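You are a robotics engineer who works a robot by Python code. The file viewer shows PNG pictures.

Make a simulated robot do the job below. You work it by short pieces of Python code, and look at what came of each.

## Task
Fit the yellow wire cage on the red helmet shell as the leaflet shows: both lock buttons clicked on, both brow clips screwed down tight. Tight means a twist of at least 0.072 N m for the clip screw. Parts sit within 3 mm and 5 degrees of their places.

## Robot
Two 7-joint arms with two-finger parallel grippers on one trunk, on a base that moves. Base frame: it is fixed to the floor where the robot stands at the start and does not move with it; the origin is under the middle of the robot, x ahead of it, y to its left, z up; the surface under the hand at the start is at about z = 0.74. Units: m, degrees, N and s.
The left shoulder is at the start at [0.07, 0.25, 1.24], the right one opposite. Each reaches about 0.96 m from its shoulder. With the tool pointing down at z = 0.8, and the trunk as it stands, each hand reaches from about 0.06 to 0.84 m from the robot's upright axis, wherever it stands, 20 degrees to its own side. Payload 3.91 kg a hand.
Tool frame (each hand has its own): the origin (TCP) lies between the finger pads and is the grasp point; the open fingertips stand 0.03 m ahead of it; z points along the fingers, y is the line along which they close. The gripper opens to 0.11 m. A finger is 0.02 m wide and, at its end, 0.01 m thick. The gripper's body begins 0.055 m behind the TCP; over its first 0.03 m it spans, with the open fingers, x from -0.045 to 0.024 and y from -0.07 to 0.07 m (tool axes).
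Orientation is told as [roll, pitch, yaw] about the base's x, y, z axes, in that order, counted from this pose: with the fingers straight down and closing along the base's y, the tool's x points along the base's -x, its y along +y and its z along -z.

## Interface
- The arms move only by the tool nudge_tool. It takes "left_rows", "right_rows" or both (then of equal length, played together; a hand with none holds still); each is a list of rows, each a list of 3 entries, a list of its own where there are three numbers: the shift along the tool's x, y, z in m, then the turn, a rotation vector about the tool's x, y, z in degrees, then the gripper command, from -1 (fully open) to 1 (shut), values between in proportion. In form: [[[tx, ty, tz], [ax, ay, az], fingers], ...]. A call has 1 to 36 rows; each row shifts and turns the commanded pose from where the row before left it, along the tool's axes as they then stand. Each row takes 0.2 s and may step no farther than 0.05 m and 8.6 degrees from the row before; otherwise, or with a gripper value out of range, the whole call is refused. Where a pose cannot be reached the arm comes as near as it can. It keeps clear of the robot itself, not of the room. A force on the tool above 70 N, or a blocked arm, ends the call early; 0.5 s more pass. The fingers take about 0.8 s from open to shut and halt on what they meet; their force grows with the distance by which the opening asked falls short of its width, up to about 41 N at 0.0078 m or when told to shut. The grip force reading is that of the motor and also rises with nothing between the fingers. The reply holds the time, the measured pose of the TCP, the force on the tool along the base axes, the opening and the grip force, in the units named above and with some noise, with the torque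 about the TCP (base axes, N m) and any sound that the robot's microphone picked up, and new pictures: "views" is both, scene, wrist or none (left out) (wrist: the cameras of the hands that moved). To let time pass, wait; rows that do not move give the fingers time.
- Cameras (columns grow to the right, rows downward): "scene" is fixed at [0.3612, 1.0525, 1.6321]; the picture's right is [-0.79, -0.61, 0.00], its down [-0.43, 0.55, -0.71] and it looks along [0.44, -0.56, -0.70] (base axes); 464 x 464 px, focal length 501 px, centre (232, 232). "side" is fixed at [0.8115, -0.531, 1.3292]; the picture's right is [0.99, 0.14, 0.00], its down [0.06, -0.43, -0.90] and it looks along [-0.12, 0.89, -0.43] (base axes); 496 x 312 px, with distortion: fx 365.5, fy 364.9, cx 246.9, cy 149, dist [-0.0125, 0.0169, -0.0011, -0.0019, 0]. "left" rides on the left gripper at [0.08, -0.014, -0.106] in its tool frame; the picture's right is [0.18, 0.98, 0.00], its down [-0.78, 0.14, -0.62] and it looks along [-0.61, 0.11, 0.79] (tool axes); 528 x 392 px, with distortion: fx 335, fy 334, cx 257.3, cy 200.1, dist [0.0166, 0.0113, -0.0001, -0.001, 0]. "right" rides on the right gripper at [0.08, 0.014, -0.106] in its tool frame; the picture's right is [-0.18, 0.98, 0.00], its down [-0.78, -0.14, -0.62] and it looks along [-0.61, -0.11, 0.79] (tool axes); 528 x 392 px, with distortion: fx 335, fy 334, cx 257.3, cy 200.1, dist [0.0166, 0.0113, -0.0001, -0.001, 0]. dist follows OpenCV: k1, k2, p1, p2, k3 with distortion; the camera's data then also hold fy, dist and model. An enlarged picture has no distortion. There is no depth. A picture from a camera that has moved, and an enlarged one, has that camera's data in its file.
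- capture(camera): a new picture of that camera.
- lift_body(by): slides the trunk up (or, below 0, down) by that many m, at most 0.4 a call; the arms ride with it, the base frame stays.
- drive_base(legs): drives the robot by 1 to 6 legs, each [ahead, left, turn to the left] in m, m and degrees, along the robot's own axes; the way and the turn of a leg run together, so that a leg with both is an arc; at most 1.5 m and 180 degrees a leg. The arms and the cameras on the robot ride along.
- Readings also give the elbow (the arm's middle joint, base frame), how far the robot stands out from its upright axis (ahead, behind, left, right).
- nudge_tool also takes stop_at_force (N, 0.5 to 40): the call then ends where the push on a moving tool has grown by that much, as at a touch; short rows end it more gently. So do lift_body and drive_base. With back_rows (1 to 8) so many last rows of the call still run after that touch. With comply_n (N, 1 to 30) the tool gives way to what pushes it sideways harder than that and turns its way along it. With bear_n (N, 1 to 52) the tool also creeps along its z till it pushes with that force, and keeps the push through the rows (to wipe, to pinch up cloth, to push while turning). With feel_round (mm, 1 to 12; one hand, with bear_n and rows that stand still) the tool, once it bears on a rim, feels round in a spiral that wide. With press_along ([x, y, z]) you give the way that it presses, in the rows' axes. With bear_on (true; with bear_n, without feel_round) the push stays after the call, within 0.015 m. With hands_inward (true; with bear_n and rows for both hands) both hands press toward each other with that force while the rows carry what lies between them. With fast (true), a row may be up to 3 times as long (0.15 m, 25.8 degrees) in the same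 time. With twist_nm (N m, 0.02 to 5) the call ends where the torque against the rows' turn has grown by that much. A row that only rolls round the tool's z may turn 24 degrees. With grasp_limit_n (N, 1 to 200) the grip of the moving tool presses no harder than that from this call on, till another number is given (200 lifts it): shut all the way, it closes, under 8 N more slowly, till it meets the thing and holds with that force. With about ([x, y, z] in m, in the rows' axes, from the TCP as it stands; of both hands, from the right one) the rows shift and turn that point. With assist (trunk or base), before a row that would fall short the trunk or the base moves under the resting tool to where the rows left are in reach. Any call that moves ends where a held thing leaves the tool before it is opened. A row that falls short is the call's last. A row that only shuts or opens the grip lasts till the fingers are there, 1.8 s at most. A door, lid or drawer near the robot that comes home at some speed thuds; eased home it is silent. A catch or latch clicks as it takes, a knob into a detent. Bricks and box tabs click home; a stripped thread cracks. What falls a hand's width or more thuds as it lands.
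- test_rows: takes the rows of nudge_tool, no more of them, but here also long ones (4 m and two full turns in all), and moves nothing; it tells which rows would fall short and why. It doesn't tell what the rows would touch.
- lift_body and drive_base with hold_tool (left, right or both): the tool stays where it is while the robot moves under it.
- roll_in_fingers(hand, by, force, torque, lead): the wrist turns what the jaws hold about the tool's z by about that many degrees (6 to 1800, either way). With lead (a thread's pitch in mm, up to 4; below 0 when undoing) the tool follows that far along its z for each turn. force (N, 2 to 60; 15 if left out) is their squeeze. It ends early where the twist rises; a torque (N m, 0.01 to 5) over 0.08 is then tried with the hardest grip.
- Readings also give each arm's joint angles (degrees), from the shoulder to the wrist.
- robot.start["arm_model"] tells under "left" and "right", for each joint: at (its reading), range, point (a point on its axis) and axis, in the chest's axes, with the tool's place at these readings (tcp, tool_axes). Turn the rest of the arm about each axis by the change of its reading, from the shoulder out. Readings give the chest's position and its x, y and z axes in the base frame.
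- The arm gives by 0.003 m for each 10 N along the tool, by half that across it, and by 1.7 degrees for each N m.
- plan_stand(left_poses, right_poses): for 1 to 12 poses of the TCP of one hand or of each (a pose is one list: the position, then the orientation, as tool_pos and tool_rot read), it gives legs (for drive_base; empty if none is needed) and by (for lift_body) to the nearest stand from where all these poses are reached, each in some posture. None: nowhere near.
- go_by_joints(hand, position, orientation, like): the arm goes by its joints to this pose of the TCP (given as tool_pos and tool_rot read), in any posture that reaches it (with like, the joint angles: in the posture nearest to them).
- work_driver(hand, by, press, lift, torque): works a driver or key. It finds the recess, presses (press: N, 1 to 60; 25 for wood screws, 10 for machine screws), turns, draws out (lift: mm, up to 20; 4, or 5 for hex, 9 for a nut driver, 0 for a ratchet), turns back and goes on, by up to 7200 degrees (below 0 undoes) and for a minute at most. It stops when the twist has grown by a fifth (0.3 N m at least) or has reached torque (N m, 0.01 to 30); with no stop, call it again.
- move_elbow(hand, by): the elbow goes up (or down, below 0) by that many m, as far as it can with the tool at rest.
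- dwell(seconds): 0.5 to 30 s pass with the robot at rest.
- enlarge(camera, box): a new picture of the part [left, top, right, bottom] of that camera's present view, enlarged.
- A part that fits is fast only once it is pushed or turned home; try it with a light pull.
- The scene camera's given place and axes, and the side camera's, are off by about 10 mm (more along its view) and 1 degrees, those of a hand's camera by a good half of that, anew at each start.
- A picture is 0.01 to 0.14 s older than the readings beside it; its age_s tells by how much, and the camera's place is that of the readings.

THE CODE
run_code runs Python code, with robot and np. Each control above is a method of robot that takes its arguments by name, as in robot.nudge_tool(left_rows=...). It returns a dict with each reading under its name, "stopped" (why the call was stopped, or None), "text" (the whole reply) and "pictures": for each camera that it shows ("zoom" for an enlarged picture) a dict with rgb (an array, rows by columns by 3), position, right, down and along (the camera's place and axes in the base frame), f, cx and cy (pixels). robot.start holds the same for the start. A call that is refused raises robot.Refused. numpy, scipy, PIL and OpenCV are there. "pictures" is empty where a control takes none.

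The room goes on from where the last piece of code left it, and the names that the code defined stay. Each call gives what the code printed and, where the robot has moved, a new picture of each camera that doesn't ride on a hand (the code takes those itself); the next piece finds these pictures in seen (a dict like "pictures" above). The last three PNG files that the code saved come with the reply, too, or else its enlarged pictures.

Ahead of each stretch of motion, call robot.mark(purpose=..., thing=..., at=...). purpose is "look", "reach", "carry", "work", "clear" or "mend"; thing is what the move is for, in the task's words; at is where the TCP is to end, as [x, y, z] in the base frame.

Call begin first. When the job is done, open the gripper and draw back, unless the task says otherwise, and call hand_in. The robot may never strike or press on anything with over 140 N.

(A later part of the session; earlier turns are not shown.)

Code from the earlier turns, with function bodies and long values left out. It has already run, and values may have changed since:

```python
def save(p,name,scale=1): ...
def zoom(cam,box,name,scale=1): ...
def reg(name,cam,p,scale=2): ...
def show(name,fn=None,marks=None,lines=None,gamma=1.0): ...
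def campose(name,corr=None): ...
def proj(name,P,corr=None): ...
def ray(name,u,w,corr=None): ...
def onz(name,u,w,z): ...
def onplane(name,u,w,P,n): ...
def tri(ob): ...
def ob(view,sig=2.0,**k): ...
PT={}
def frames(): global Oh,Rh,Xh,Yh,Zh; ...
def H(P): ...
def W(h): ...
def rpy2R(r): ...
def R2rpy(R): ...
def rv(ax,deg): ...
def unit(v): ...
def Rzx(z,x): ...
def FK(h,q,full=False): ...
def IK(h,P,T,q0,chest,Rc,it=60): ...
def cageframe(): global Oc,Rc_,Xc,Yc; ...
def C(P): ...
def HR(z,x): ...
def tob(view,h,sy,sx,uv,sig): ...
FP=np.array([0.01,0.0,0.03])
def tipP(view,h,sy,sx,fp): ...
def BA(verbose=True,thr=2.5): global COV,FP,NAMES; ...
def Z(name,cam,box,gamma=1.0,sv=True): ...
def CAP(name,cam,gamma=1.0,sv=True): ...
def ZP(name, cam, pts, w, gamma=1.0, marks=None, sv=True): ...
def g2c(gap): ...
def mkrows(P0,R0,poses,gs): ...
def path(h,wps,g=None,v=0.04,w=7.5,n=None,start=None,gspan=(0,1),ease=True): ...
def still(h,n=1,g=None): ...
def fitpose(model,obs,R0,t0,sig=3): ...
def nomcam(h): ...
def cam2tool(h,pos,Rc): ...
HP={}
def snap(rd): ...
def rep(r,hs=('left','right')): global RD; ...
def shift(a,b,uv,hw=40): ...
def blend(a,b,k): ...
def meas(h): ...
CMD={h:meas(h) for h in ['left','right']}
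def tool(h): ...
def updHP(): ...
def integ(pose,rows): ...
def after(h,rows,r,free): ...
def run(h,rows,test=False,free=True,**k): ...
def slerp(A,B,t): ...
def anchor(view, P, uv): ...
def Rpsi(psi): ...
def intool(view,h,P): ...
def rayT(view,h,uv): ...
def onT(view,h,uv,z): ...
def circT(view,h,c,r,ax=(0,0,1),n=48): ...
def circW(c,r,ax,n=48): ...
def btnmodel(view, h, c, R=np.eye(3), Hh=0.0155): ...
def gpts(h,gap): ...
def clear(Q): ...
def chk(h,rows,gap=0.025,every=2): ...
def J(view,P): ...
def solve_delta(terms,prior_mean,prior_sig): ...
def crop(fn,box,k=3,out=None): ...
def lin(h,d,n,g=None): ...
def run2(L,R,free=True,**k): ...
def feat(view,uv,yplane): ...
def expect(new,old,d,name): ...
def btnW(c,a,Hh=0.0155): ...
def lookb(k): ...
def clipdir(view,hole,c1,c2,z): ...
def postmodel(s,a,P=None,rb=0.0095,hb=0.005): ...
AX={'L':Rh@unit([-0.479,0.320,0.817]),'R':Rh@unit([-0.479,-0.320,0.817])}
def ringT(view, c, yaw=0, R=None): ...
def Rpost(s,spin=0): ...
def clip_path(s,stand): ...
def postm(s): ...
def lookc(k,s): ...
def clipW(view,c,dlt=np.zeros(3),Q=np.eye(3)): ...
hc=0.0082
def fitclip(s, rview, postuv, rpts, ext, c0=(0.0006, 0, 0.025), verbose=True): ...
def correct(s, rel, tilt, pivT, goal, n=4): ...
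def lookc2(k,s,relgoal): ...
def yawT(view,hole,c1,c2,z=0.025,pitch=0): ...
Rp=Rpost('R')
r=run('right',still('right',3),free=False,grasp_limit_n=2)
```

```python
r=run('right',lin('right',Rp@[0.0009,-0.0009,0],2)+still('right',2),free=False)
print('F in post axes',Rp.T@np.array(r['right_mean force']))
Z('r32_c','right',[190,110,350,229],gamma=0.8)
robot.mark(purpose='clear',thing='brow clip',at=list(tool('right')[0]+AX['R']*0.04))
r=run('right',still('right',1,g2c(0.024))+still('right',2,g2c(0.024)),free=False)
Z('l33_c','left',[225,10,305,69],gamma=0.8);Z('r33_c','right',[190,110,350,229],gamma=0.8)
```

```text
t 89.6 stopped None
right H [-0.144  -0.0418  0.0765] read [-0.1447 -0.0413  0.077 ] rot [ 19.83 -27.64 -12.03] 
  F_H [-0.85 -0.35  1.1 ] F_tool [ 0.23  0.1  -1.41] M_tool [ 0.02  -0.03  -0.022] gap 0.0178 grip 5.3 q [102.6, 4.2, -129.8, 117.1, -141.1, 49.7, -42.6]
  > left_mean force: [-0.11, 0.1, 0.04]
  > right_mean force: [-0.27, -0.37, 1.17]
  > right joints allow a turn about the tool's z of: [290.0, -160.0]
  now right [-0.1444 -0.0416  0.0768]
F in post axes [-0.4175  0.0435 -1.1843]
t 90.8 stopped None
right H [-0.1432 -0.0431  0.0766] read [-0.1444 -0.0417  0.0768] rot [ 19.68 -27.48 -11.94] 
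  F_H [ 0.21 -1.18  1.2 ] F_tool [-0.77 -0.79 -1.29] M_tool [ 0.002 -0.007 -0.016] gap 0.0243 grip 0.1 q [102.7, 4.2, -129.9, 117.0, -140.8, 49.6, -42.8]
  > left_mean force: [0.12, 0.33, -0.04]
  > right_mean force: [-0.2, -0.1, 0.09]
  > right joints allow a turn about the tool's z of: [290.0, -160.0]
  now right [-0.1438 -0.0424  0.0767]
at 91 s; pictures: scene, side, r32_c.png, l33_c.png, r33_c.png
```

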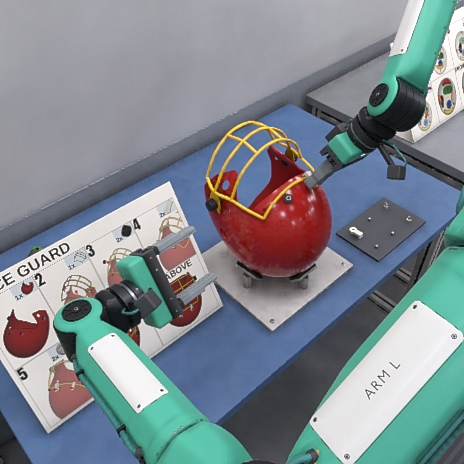

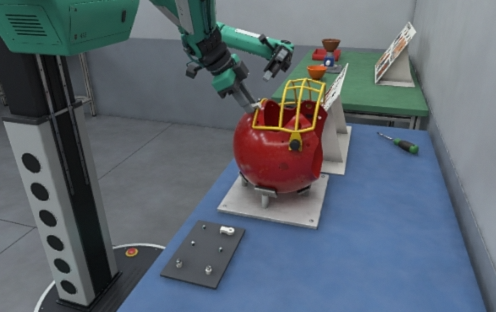

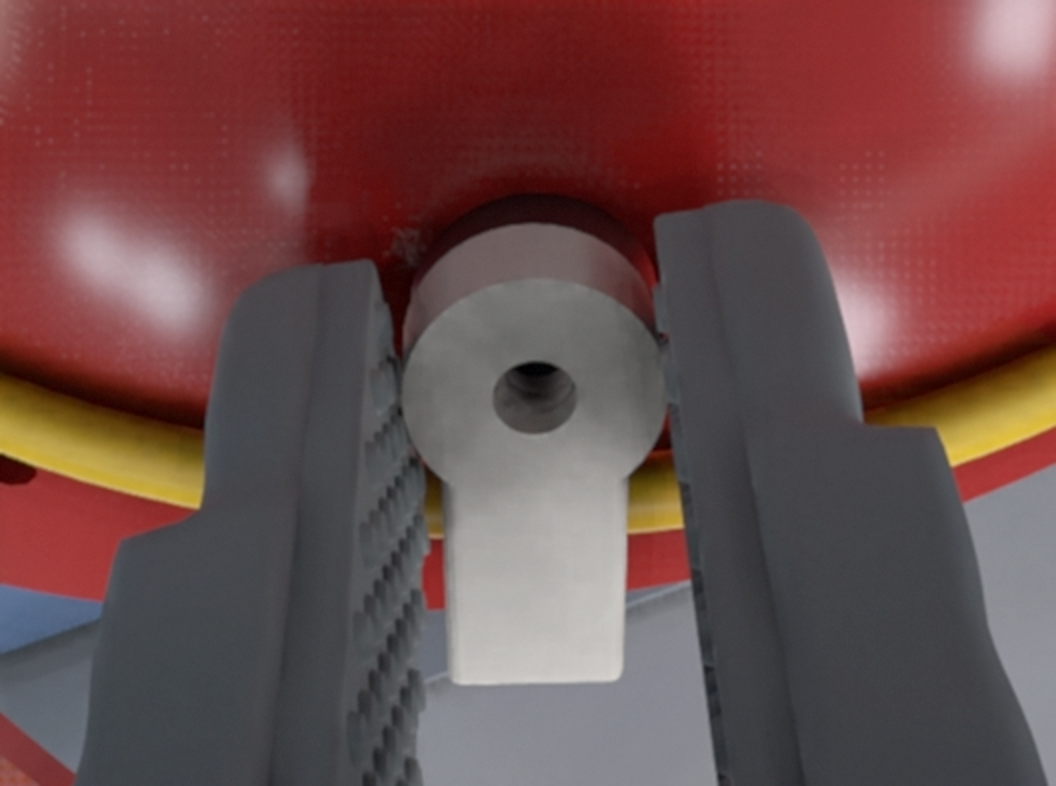

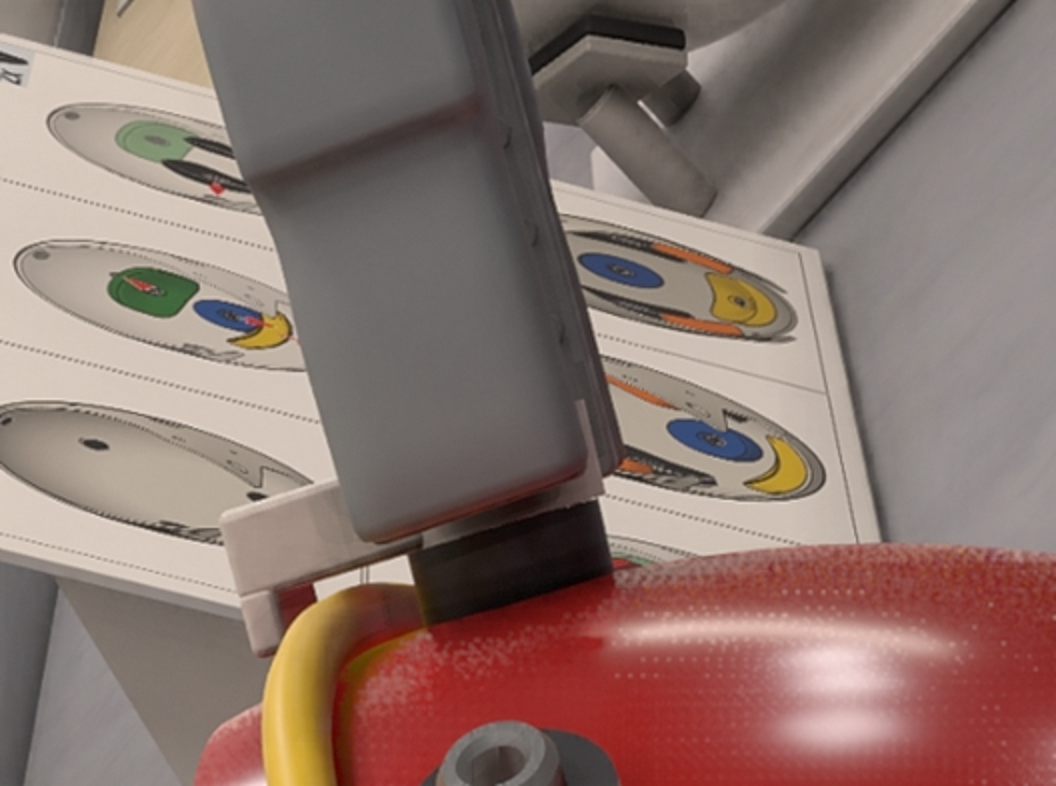

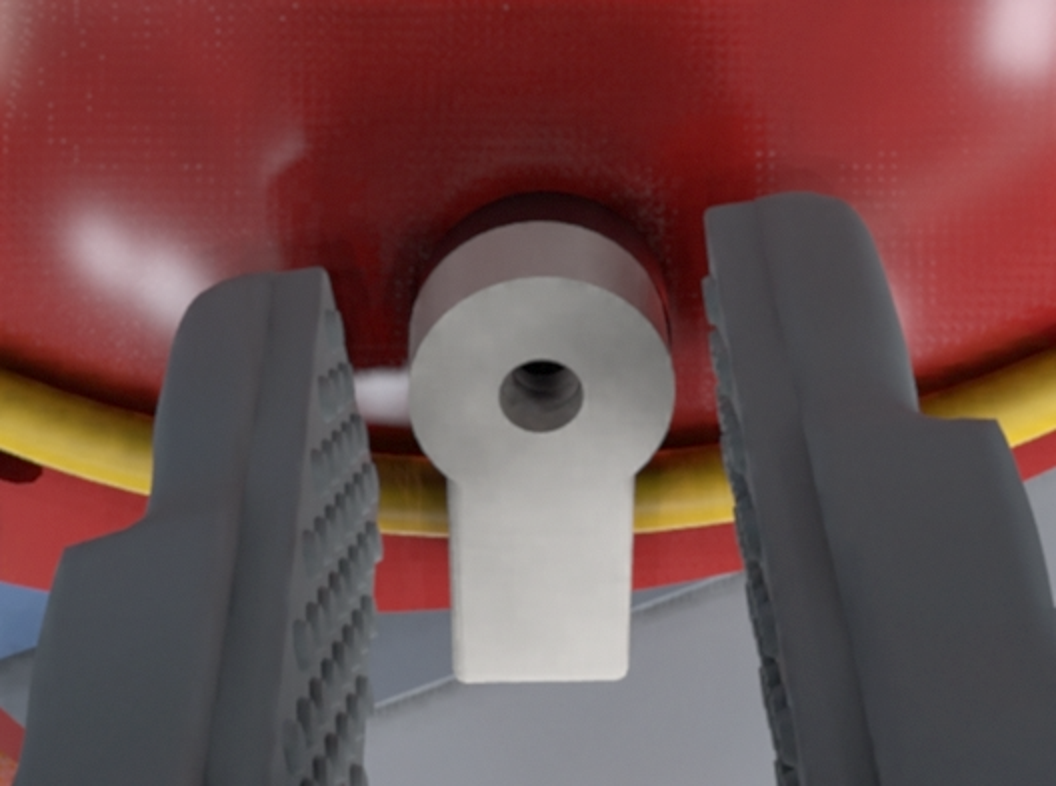

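```python
Rc2=Rpsi(-179.7)@rv([0,1,0],-4.0);Pc2=PT['clip2']-Rc2@[0,0,0.025]
p,R=tool('right');Rp=Rpost('R')
Rm1=Rpsi(-125);Rm2=slerp(Rpsi(-60),Rp@rv([0,0,1],55),0.7)
w=[(p+AX['R']*0.028,R),(W([-0.19,-0.145,0.09]),Rm2),(W([-0.175,-0.225,-0.02]),Rm1),(Pc2-Rc2[:,2]*0.06,Rc2),(Pc2-Rc2[:,2]*0.012,Rc2)]
rows=path('right',w,g=g2c(0.030),v=0.03,w=7.5,gspan=(0.15,0.6));rows+=[[[0,0,0],[0,0,0],rows[-1][2]]]*2
chk('right',rows,0.03,3);t=run('right',rows,test=True)
```

```text
0 [-0.149 -0.046  0.087] hand: shell,cage,leaf,table [0.019 0.041 0.26  0.264] forearm [0.191 0.192 0.406 0.41 ] q [  98.    9. -123.  118. -139.   55.  -51.]
3 [-0.172 -0.073  0.099] hand: shell,cage,leaf,table [0.046 0.059 0.296 0.274] forearm [0.222 0.222 0.439 0.425] q [  86.   19. -110.  124. -139.   69.  -49.]
6 [-0.187 -0.107  0.096] hand: shell,cage,leaf,table [0.066 0.071 0.329 0.271] forearm [0.24  0.24  0.462 0.427] q [  78.   25. -104.  128. -138.   75.  -34.]
9 [-0.191 -0.139  0.091] hand: shell,cage,leaf,table [0.084 0.079 0.354 0.267] forearm [0.253 0.247 0.477 0.427] q [  74.   31. -100.  130. -136.   76.  -19.]
12 [-0.186 -0.17   0.075] hand: shell,cage,leaf,table [0.1   0.086 0.375 0.252] forearm [0.246 0.236 0.471 0.419] q [  72.   33.  -99.  128. -131.   79.   -4.]
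15 [-0.18  -0.202  0.036] hand: shell,cage,leaf,table [0.113 0.115 0.351 0.216] forearm [0.222 0.207 0.454 0.387] q [  70.   35.  -99.  123. -126.   79.   10.]
18 [-0.176 -0.223 -0.008] hand: shell,cage,leaf,table [0.08  0.072 0.344 0.175] forearm [0.193 0.173 0.434 0.346] q [  67.   36.  -99.  116. -120.   78.   23.]
21 [-0.165 -0.225 -0.043] hand: shell,cage,leaf,table [0.067 0.052 0.334 0.141] forearm [0.165 0.143 0.413 0.311] q [  63.   35.  -98.  109. -118.   77.   39.]
24 [-0.137 -0.222 -0.077] hand: shell,cage,leaf,table [0.061 0.066 0.342 0.106] forearm [0.134 0.111 0.387 0.277] q [  61.   32.  -97.  100. -117.   75.   55.]
27 [-0.125 -0.22  -0.13 ] hand: shell,cage,leaf,table [0.052 0.068 0.326 0.053] forearm [0.106 0.086 0.369 0.224] q [  57.   29.  -97.   91. -117.   70.   68.]
30 [-0.128 -0.22  -0.163] hand: shell,cage,leaf,table [0.052 0.08  0.322 0.02 ] forearm [0.095 0.083 0.364 0.19 ] q [  55.   27.  -99.   86. -118.   67.   67.]
31 [-0.128 -0.22  -0.163] hand: shell,cage,leaf,table [0.052 0.08  0.322 0.02 ] forearm [0.095 0.083 0.364 0.19 ] q [  55.   27.  -99.   86. -118.   67.   67.]
32 rows; test: every row is in reach
at 91 s; pictures: scene, side
```

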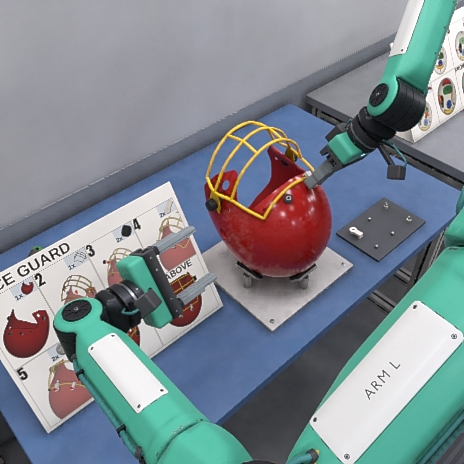

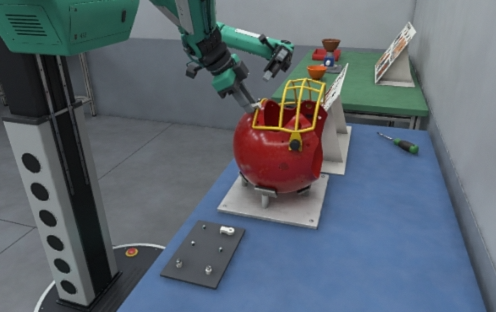

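```python
robot.mark(purpose='reach',thing='brow clip',at=list(Pc2))
r=run('right',rows,grasp_limit_n=25)
Z('r34_c','right',[190,90,350,209],sv=False,gamma=0.8)
p,R,_=HP['right'];c2=R.T@(PT['clip2']-p);print('clip top in tool by poses',c2)
show('r34_c',gamma=0.8,lines=ringT('r34_c',c2))
Z('l34_c','left',[225,25,305,84],gamma=0.8)
ZP('sc34_c','scene',[PT['clip2']+[0,0,0.006]],44,sv=False)
show('sc34_c',gamma=0.8,lines=[circW(PT['clip2'],0.009,Zh)],marks={'%d%d'%(sy,sx):tipP('sc34_c','right',sy,sx,FP) for sy in(-1,1) for sx in(-1,1)})
```

```text
t 97.3 stopped None
right H [-0.1274 -0.2208 -0.1636] read [-0.1286 -0.2207 -0.1638] rot [  0.13  -3.86 170.08] 
  F_H [0.39 0.68 0.4 ] F_tool [ 0.36 -0.68 -0.43] M_tool [-0.037  0.007  0.033] gap 0.0296 grip 0.1 q [61.5, 25.6, -109.0, 87.2, -113.9, 61.1, 71.5]
  > left_mean force: [0.43, -0.3, -0.33]
  > right_mean force: [0.26, 0.17, -0.4]
  > right joints allow a turn about the tool's z of: [110.0, -250.0]
  meas-cmd mm (H) [ 0.02 -0.31 -0.18] deg [-0.16 -0.12 -0.01]
  now right [-0.128  -0.2205 -0.1636]
clip top in tool by poses [-0.0007 -0.0004  0.037 ]
at 97 s; pictures: scene, side, r34_c.png, l34_c.png, sc34_c.png
```

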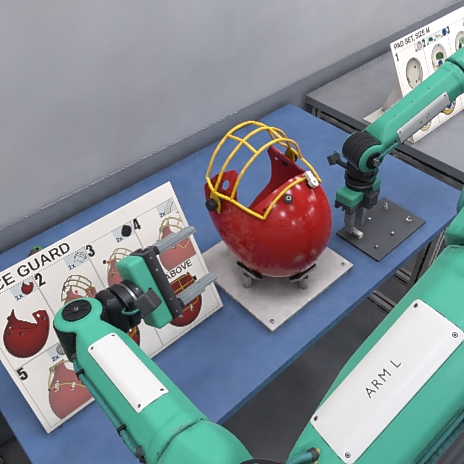

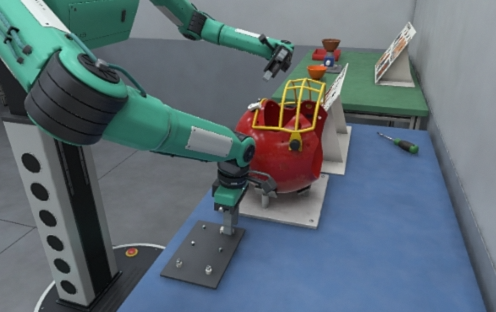

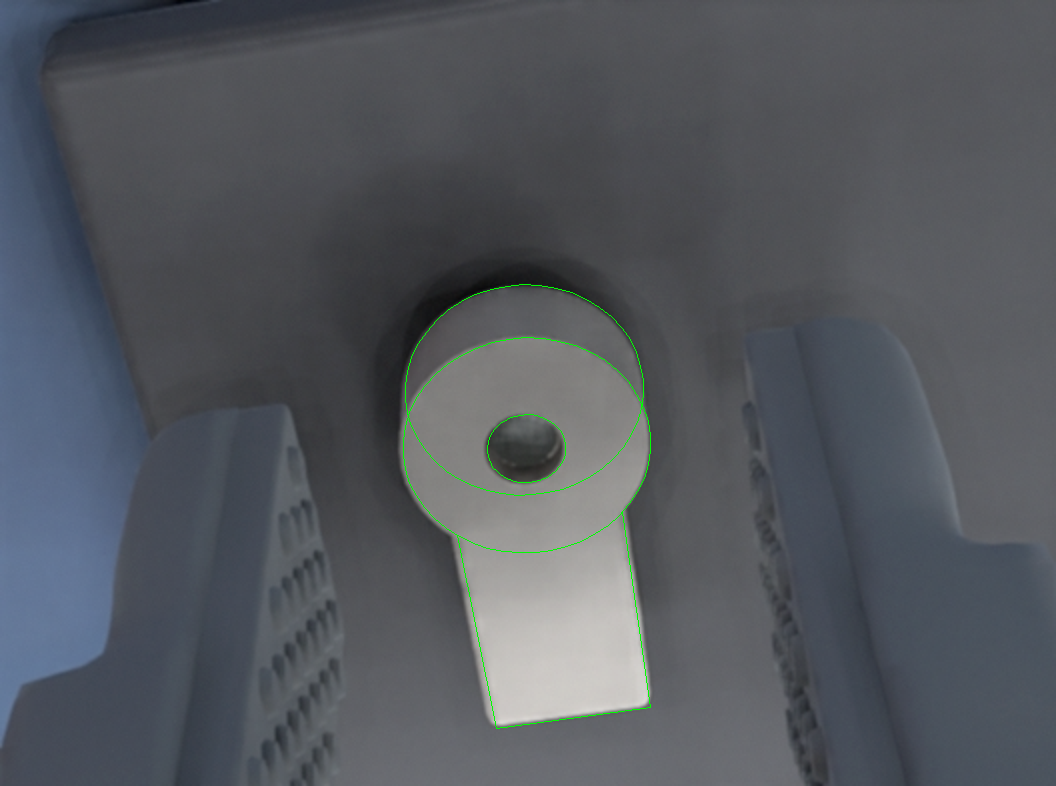

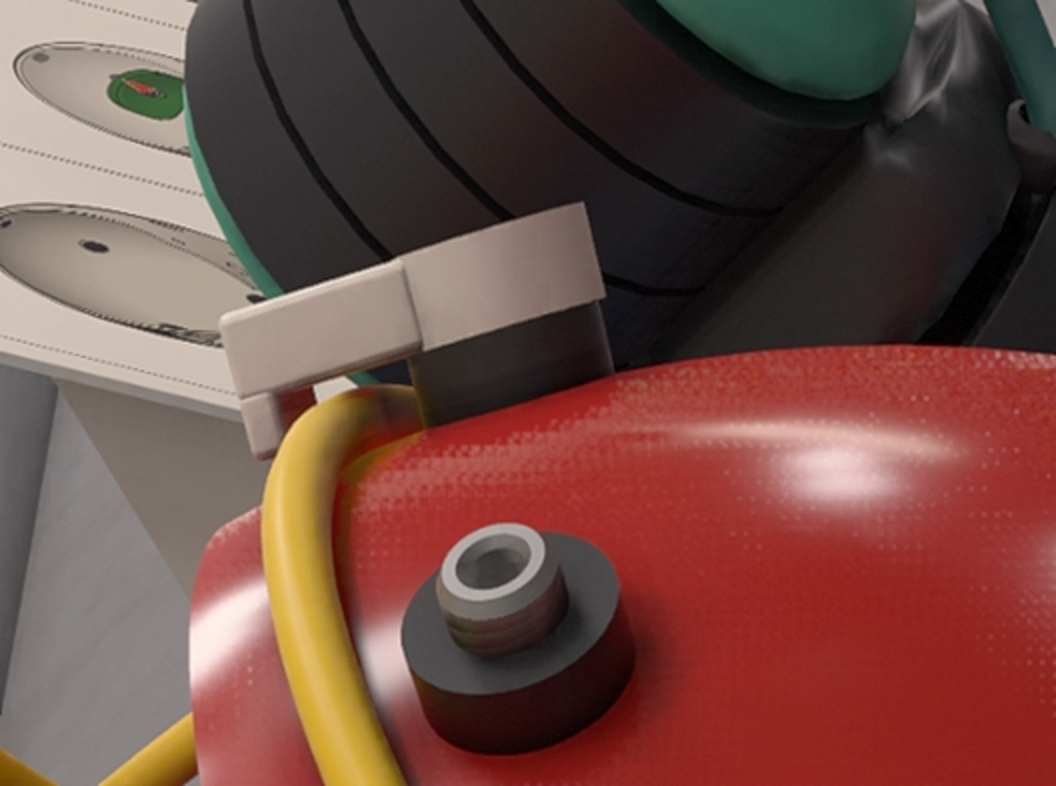

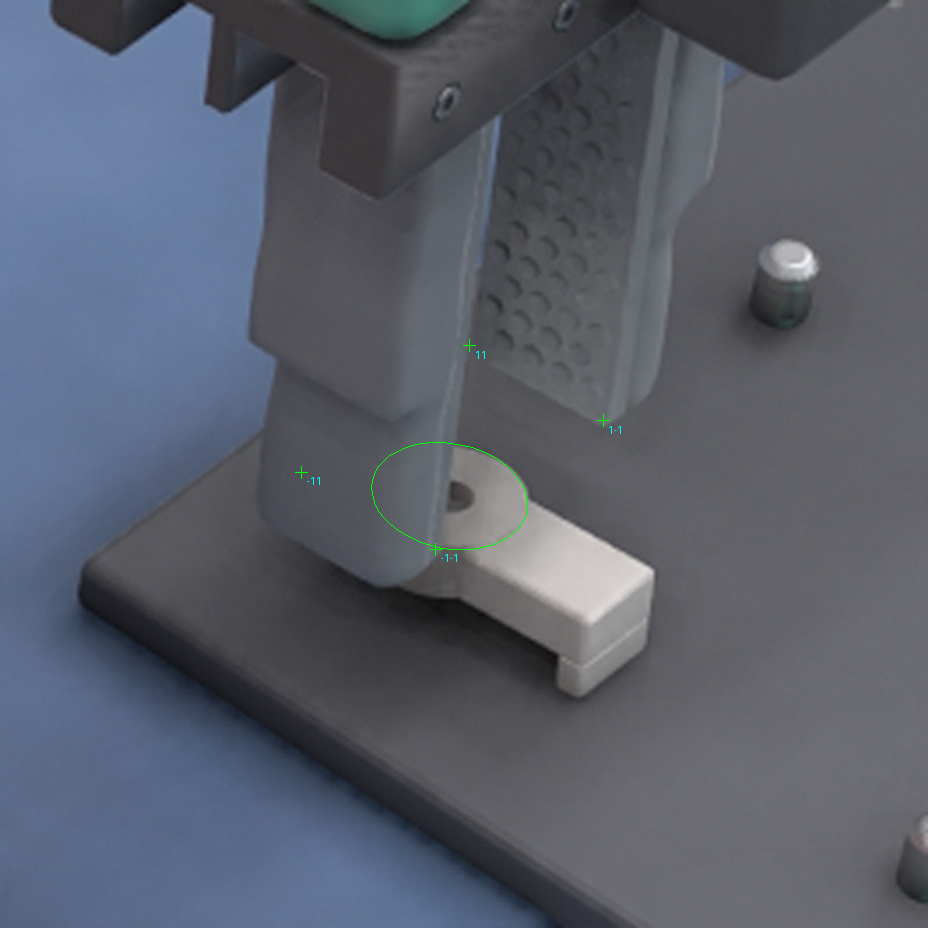

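```python
R=CMD['right'][1];d=R@(np.array([-0.0007,-0.0005,0.037])-[0,0,0.025])
r=run('right',lin('right',d,4)+still('right',1)+still('right',1,1.0))
Z('r35_c','right',[190,110,350,229],sv=False,gamma=0.8);show('r35_c',gamma=0.8,lines=ringT('r35_c',[0,0,0.025]))
cT=np.array([0.0,0,0.025])
def clip_path(s,stand):
    Rp=Rpost(s);Pp=PT['po'+s]+AX[s]*stand-Rp@(cT+[0,0,hc]);p,R=tool('right')
    Rm1=Rpsi(-125);Rm2=slerp(Rpsi(-60),Rp@rv([0,0,1],60),0.45)
    w=[(p+[0,0,0.025],R),(W([-0.175,-0.22,-0.02]),Rm1),(W([-0.19,-0.11,0.115]),Rm2),(Pp+AX[s]*0.035+Rh@[0,-0.008,0],Rp),(Pp,Rp)]
    return path('right',w,v=0.032,w=7.8)+still('right',2),Pp
rows,Pp=clip_path('L',0.008);chk('right',rows,0.018,3);t=run('right',rows,test=True)
```

```text
t 99.1 stopped None
right H [-0.1285 -0.2219 -0.1757] read [-0.1305 -0.2205 -0.1762] rot [ -0.08  -3.75 170.05] 
  F_H [-0.23  0.16 -0.6 ] F_tool [-0.19 -0.16  0.61] M_tool [ 0.018 -0.003 -0.021] gap 0.018 grip 21.8 q [60.4, 25.2, -109.1, 85.6, -114.5, 60.0, 70.9]
  > left_mean force: [-0.17, -0.11, 0.09]
  > right_mean force: [0.0, 0.19, -0.24]
  > right joints allow a turn about the tool's z of: [110.0, -250.0]
  meas-cmd mm (H) [ 0.09 -1.15 -0.45] deg [ 0.1  -0.23 -0.08]
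  now right [-0.1295 -0.2205 -0.1756]
0 [-0.13  -0.22  -0.164] hand: shell,cage,leaf,table [0.052 0.08  0.322 0.019] forearm [0.095 0.083 0.364 0.189] q [  60.   26. -106.   86. -115.   62.   70.]
3 [-0.14  -0.221 -0.103] hand: shell,cage,leaf,table [0.059 0.064 0.337 0.081] forearm [0.121 0.099 0.381 0.251] q [  63.   30. -104.   97. -116.   69.   57.]
6 [-0.166 -0.222 -0.052] hand: shell,cage,leaf,table [0.06  0.047 0.33  0.131] forearm [0.157 0.135 0.409 0.302] q [  66.   33. -103.  107. -117.   73.   41.]
9 [-0.176 -0.216 -0.004] hand: shell,cage,leaf,table [0.072 0.066 0.335 0.18 ] forearm [0.184 0.166 0.422 0.35 ] q [  71.   33. -104.  114. -116.   77.   24.]
12 [-0.18  -0.188  0.054] hand: shell,cage,leaf,table [0.092 0.1   0.324 0.236] forearm [0.201 0.186 0.419 0.406] q [  80.   27. -105.  117. -112.   83.   10.]
15 [-0.186 -0.144  0.101] hand: shell,cage,leaf,table [0.099 0.087 0.341 0.282] forearm [0.221 0.205 0.419 0.451] q [  89.   18. -108.  118. -107.   85.   -3.]
18 [-0.191 -0.098  0.115] hand: shell,cage,leaf,table [0.078 0.085 0.325 0.296] forearm [0.222 0.215 0.408 0.46 ] q [  94.    8. -111.  116. -105.   85.  -18.]
21 [-0.192 -0.031  0.116] hand: shell,cage,leaf,table [0.055 0.098 0.289 0.297] forearm [0.217 0.219 0.379 0.453] q [  96.   -6. -113.  106. -101.   87.  -36.]
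24 [-0.182  0.032  0.116] hand: shell,cage,leaf,table [0.053 0.088 0.253 0.295] forearm [0.226 0.224 0.362 0.443] q [  96.  -16. -113.   95. -102.   91.  -59.]
27 [-0.157  0.049  0.099] hand: shell,cage,leaf,table [0.033 0.056 0.219 0.277] forearm [0.205 0.203 0.337 0.418] q [  92.  -19. -115.   89. -109.   93.  -75.]
30 [-0.151  0.047  0.087] hand: shell,cage,leaf,table [0.02  0.045 0.21  0.265] forearm [0.191 0.191 0.325 0.407] q [  89.  -18. -114.   88. -112.   94.  -76.]
31 rows; test: every row is in reach
at 99 s; pictures: scene, side, r35_c.png
```

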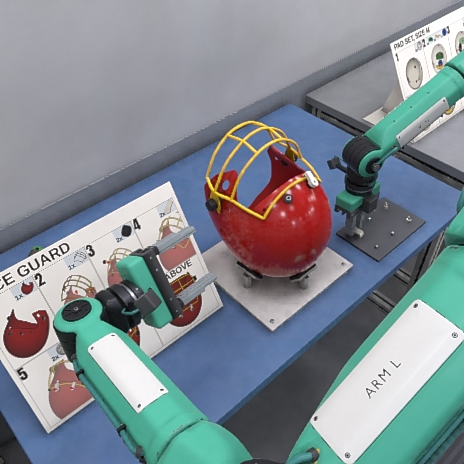

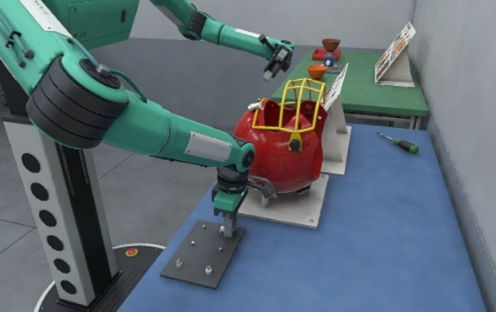

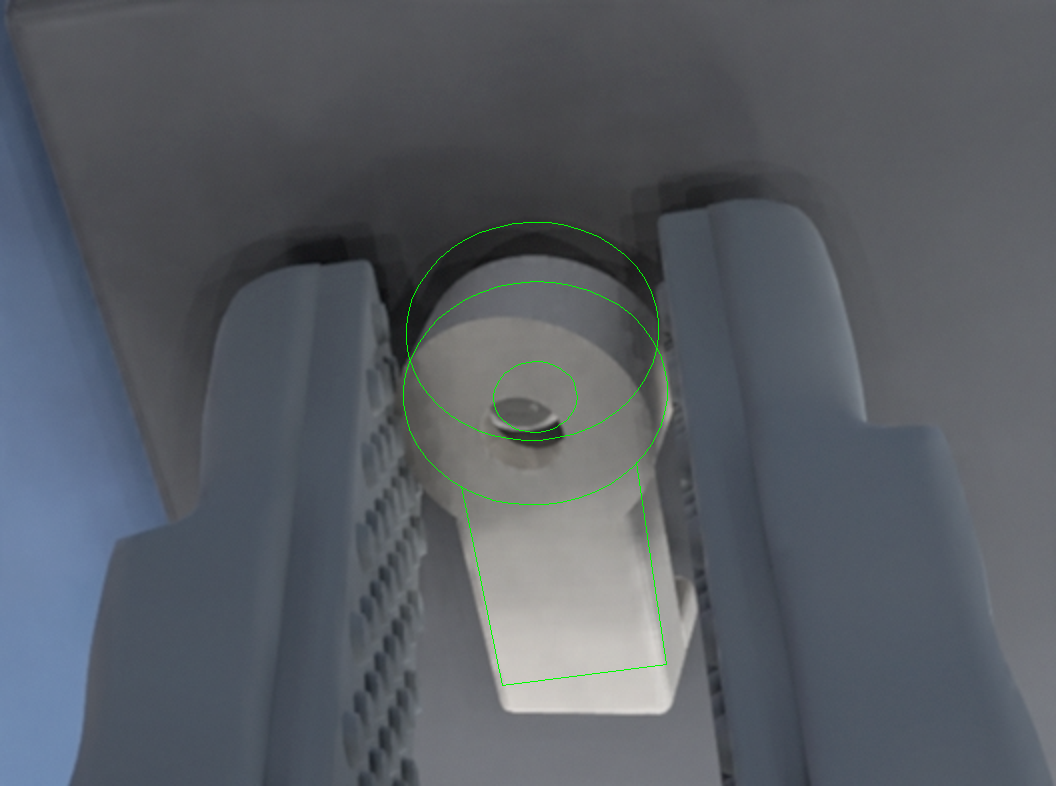

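```python
ZP('sc35_c','scene',[PT['clip2']+[0,0,0.002]],40,sv=False)
show('sc35_c',gamma=0.8,lines=[circW(PT['clip2'],0.009,Zh)],marks={'%d%d'%(sy,sx):tipP('sc35_c','right',sy,sx,FP) for sy in(-1,1) for sx in(-1,1)})
ZP('sd35_c','side',[PT['clip2']+[0,0,0.0]],56,sv=False)
show('sd35_c',gamma=0.8,lines=[circW(PT['clip2'],0.009,Zh)],marks={'%d%d'%(sy,sx):tipP('sd35_c','right',sy,sx,FP) for sy in(-1,1) for sx in(-1,1)})
```

```text
at 99 s; pictures: sc35_c.png, sd35_c.png
```

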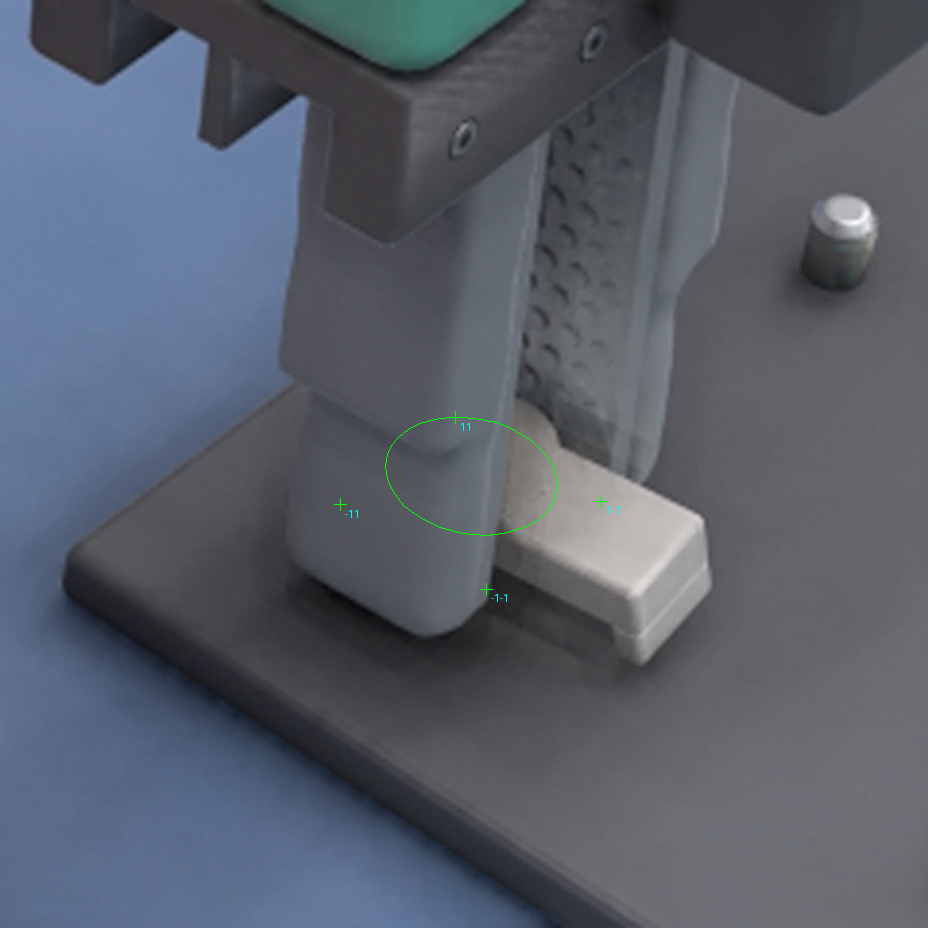

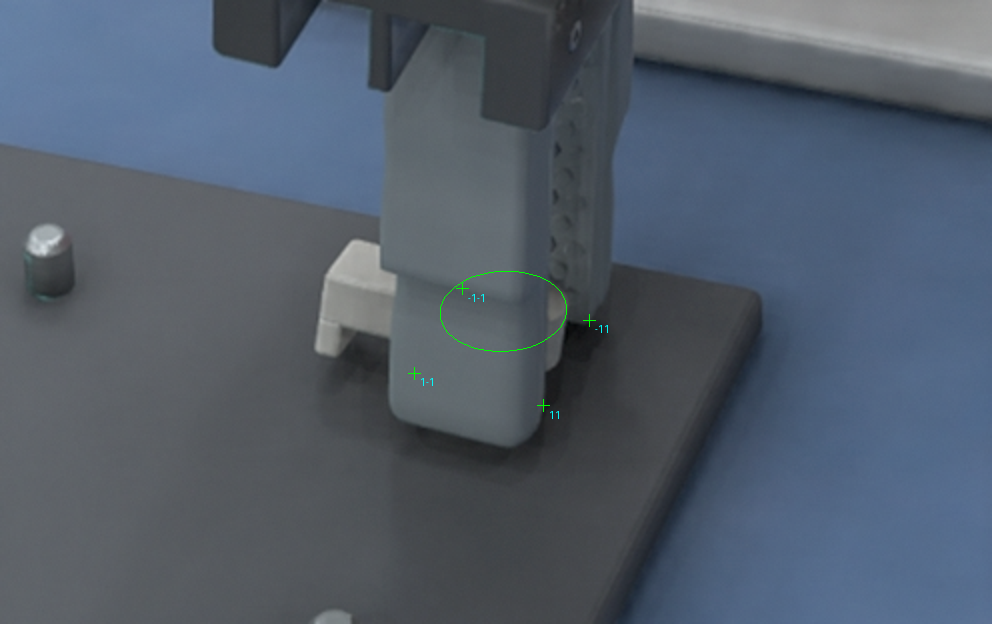

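```python
robot.mark(purpose='mend',thing='brow clip',at=list(Pc2))
r=run('right',still('right',1,g2c(0.025))+lin('right',Rh@[-0.0005,0.0011,0],1,g2c(0.025))+still('right',2,g2c(0.025)))
Z('r36_c','right',[190,110,350,229],sv=False,gamma=0.8);show('r36_c',gamma=0.8,lines=ringT('r36_c',[0,0,0.025]))
ZP('sc36_c','scene',[PT['clip2']+[0,0,0.002]],40,sv=False)
show('sc36_c',gamma=0.8,lines=[circW(PT['clip2'],0.009,Zh)],marks={'%d%d'%(sy,sx):tipP('sc36_c','right',sy,sx,FP) for sy in(-1,1) for sx in(-1,1)})
```

```text
t 100.8 stopped None
right H [-0.1282 -0.2217 -0.176 ] read [-0.1309 -0.2196 -0.1761] rot [ -0.15  -3.69 170.13] 
  F_H [ 0.41 -0.03  0.1 ] F_tool [ 0.4   0.03 -0.13] M_tool [-0.011 -0.008  0.011] gap 0.025 grip 0.0 q [60.3, 25.2, -109.0, 85.8, -114.7, 59.9, 71.1]
  > left_mean force: [0.07, 0.25, -0.21]
  > right_mean force: [0.15, 0.21, 0.08]
  > right joints allow a turn about the tool's z of: [110.0, -250.0]
  meas-cmd mm (H) [ 0.5  -1.26 -0.38] deg [ 0.2  -0.18  0.03]
  now right [-0.1299 -0.2198 -0.1758]
at 101 s; pictures: scene, side, r36_c.png, sc36_c.png
```

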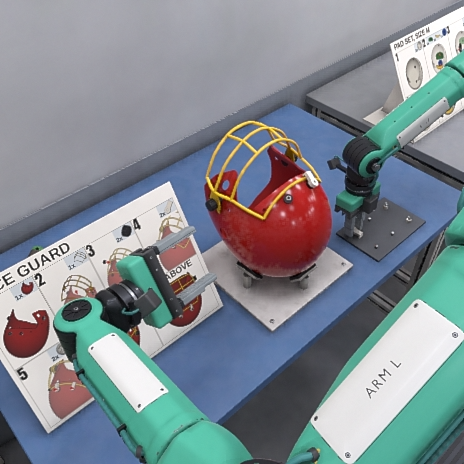

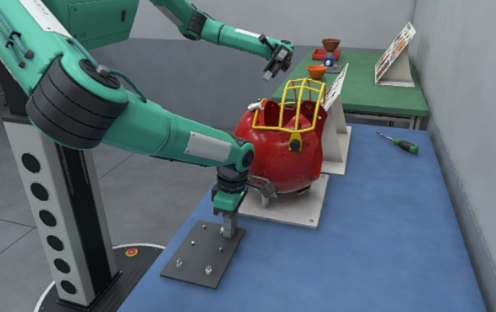

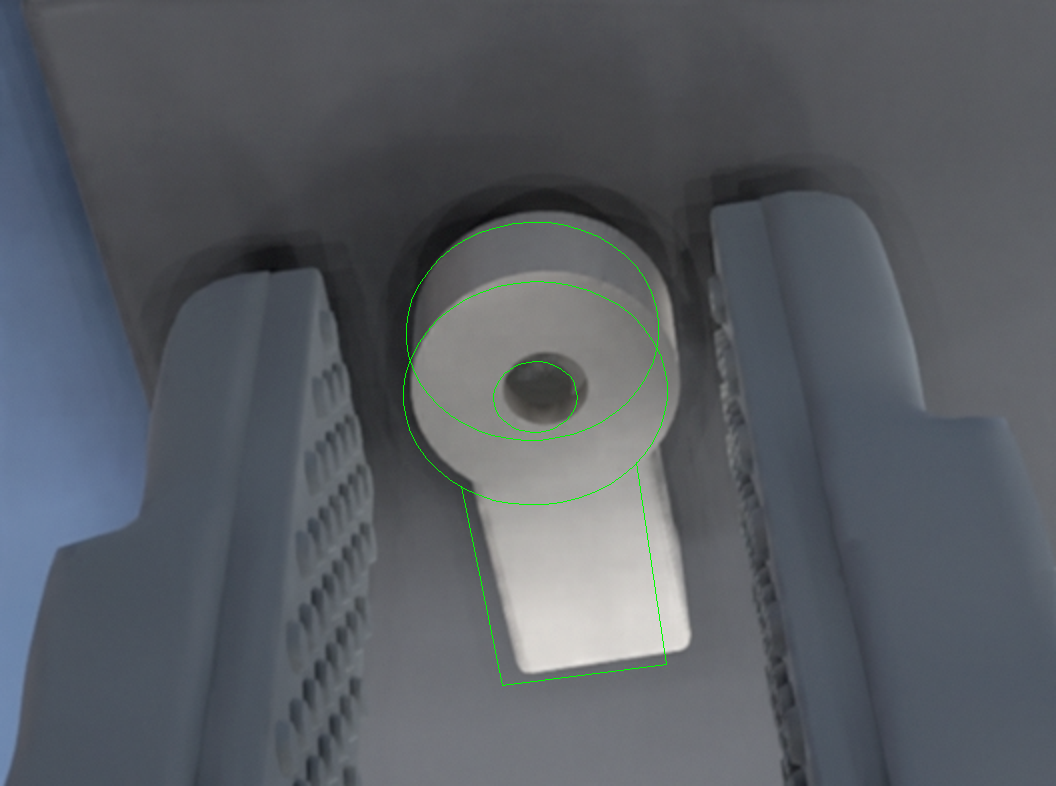

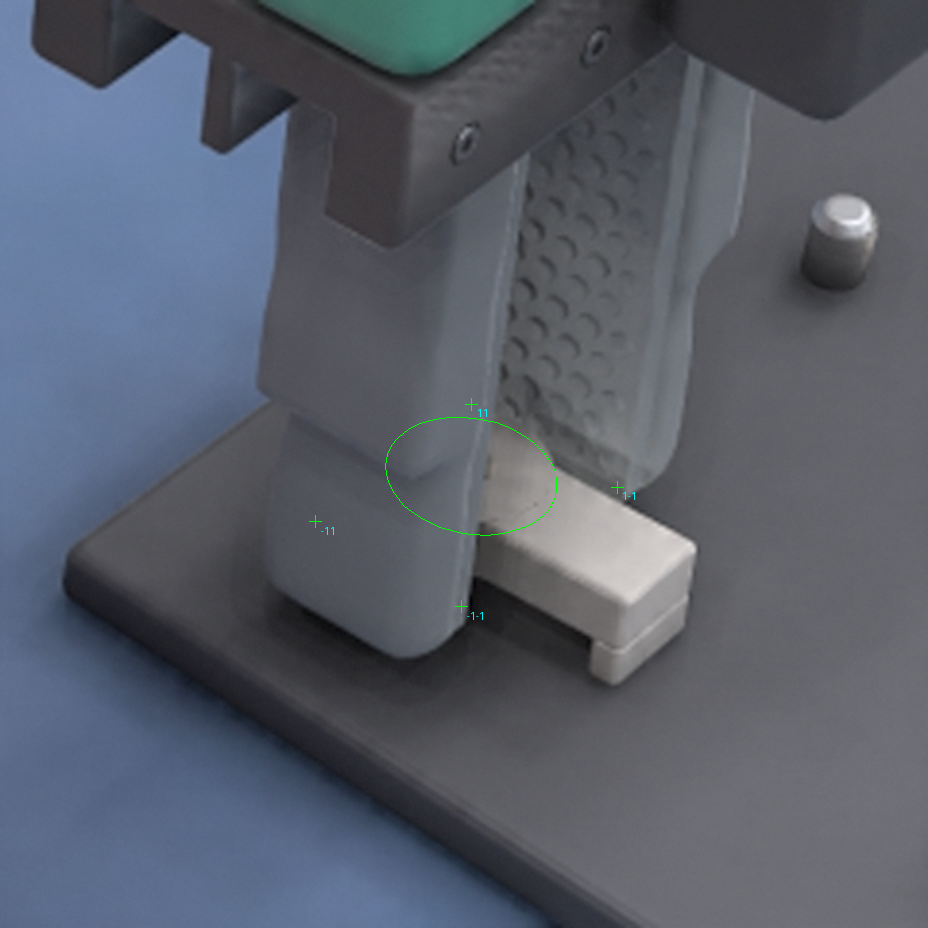

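```python
R=CMD['right'][1]
r=run('right',lin('right',R@[0.0005,0.0006,0.0003],1)+still('right',1)+still('right',1,1.0),grasp_limit_n=6)
Z('r37_c','right',[190,110,350,229],sv=False,gamma=0.8);show('r37_c',gamma=0.8,lines=ringT('r37_c',[0,0,0.025]))
```

```text
t 102.6 stopped None
right H [-0.1284 -0.2206 -0.1754] read [-0.129  -0.2201 -0.1753] rot [  0.08  -3.98 170.07] 
  F_H [-0.25 -0.86  1.1 ] F_tool [-0.33  0.86 -1.08] M_tool [0.024 0.016 0.008] gap 0.0177 grip 5.0 q [60.4, 25.1, -109.0, 85.6, -114.4, 60.2, 70.9]
  > left_mean force: [-0.04, -0.06, 0.11]
  > right_mean force: [0.01, -0.16, 0.38]
  > right joints allow a turn about the tool's z of: [110.0, -250.0]
  meas-cmd mm (H) [0.64 0.06 0.77] deg [-0.09  0.13 -0.1 ]
  now right [-0.1292 -0.2204 -0.1758]
at 103 s; pictures: scene, side, r37_c.png
```

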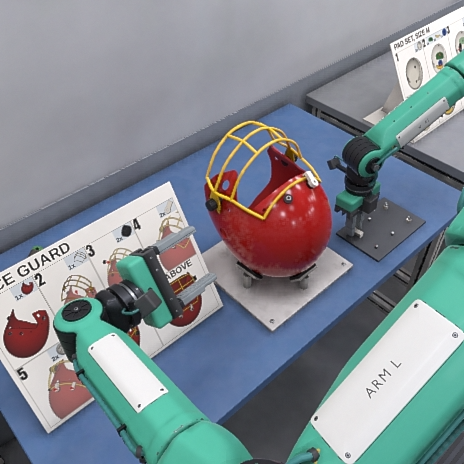

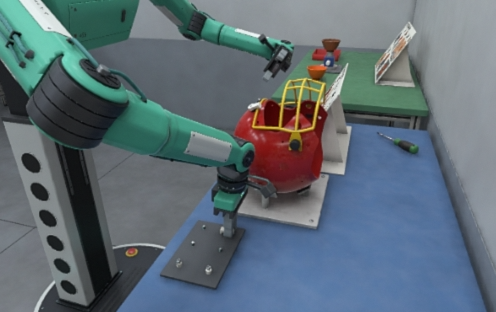

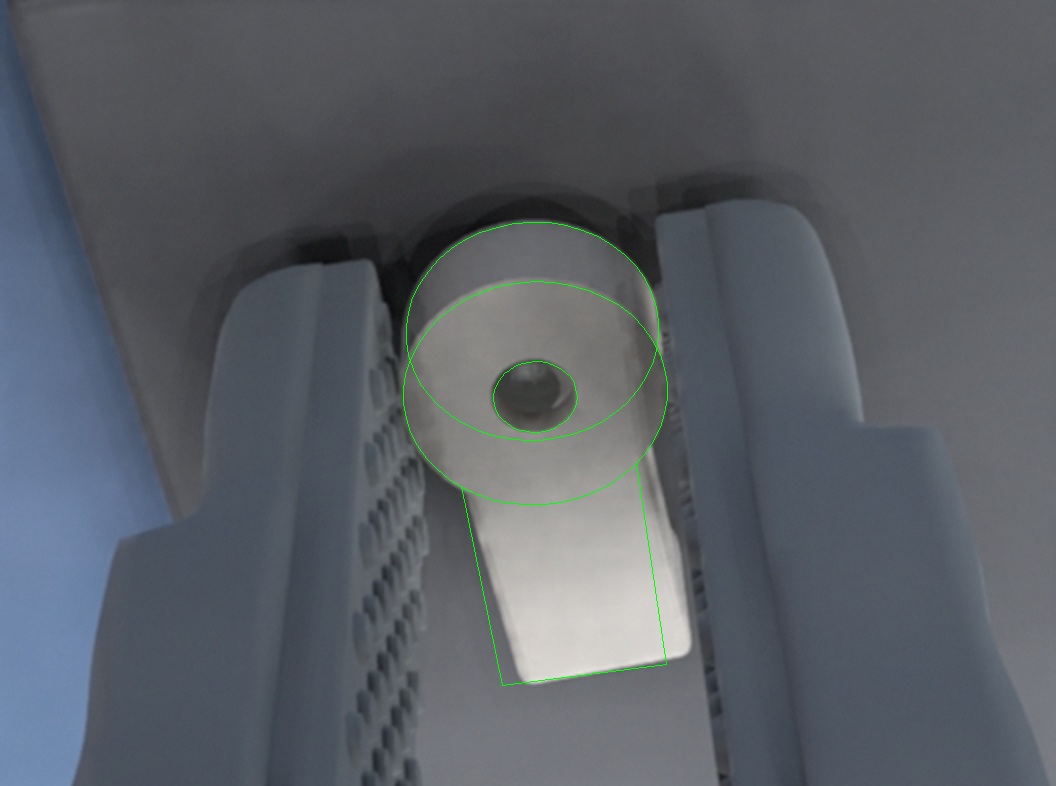

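```python
h,yw=yawT('r37_c',(535,395),(524,687),(693,655),0.025,0)
cT=np.array([0.0001,0,0.025]);Q=rv([0,0,1],yw)
def clip_path(s,stand):
    Rp=Rpost(s)@Q.T;Pp=PT['po'+s]+AX[s]*stand-Rp@(cT+[0,0,hc]);p,R=tool('right')
    Rm1=Rpsi(-125);Rm2=slerp(Rpsi(-60),Rp@rv([0,0,1],60),0.45)
    w=[(p+[0,0,0.025],R),(W([-0.175,-0.22,-0.02]),Rm1),(W([-0.19,-0.11,0.115]),Rm2),(Pp+AX[s]*0.035+Rh@[0,-0.008,0],Rp),(Pp,Rp)]
    return path('right',w,v=0.032,w=7.8)+still('right',2),Pp
rows,Pp=clip_path('L',0.008);t=run('right',rows,test=True)
if 'every row' in t['text']:
    robot.mark(purpose='carry',thing='brow clip',at=list(Pp-AX['L']*0.013))
    r=run('right',still('right',1)+rows,grasp_limit_n=25)
    lookc(38,'L')
```

```text
r37_c hole [ 0.2022  0.0132 25.    ] len 25.16994596853353 yaw in tool -4.1341155080292 by end edge -4.471441528695872
30 rows; test: every row is in reach
t 108.9 stopped None
right H [-0.1526  0.0463  0.0867] read [-0.1528  0.0461  0.0885] rot [-22.   -28.14  -2.89] 
  F_H [ 0.15 -0.28 -0.1 ] F_tool [-0.05 -0.22  0.24] M_tool [-0.019 -0.023 -0.004] gap 0.0174 grip 23.0 q [92.3, -18.4, -116.0, 89.3, -109.2, 91.4, -69.9]
  > left_mean force: [-0.13, 0.15, 0.16]
  > right_mean force: [0.65, 0.2, -0.5]
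  > right joints allow a turn about the tool's z of: [260.0, -100.0]
  meas-cmd mm (H) [-1.9  -0.78  0.24] deg [0.03 0.   0.24]
  now right [-0.1514  0.0467  0.0875]
at 109 s; pictures: scene, side, r38_c.png, l38_c.png, sd38_c.png
```

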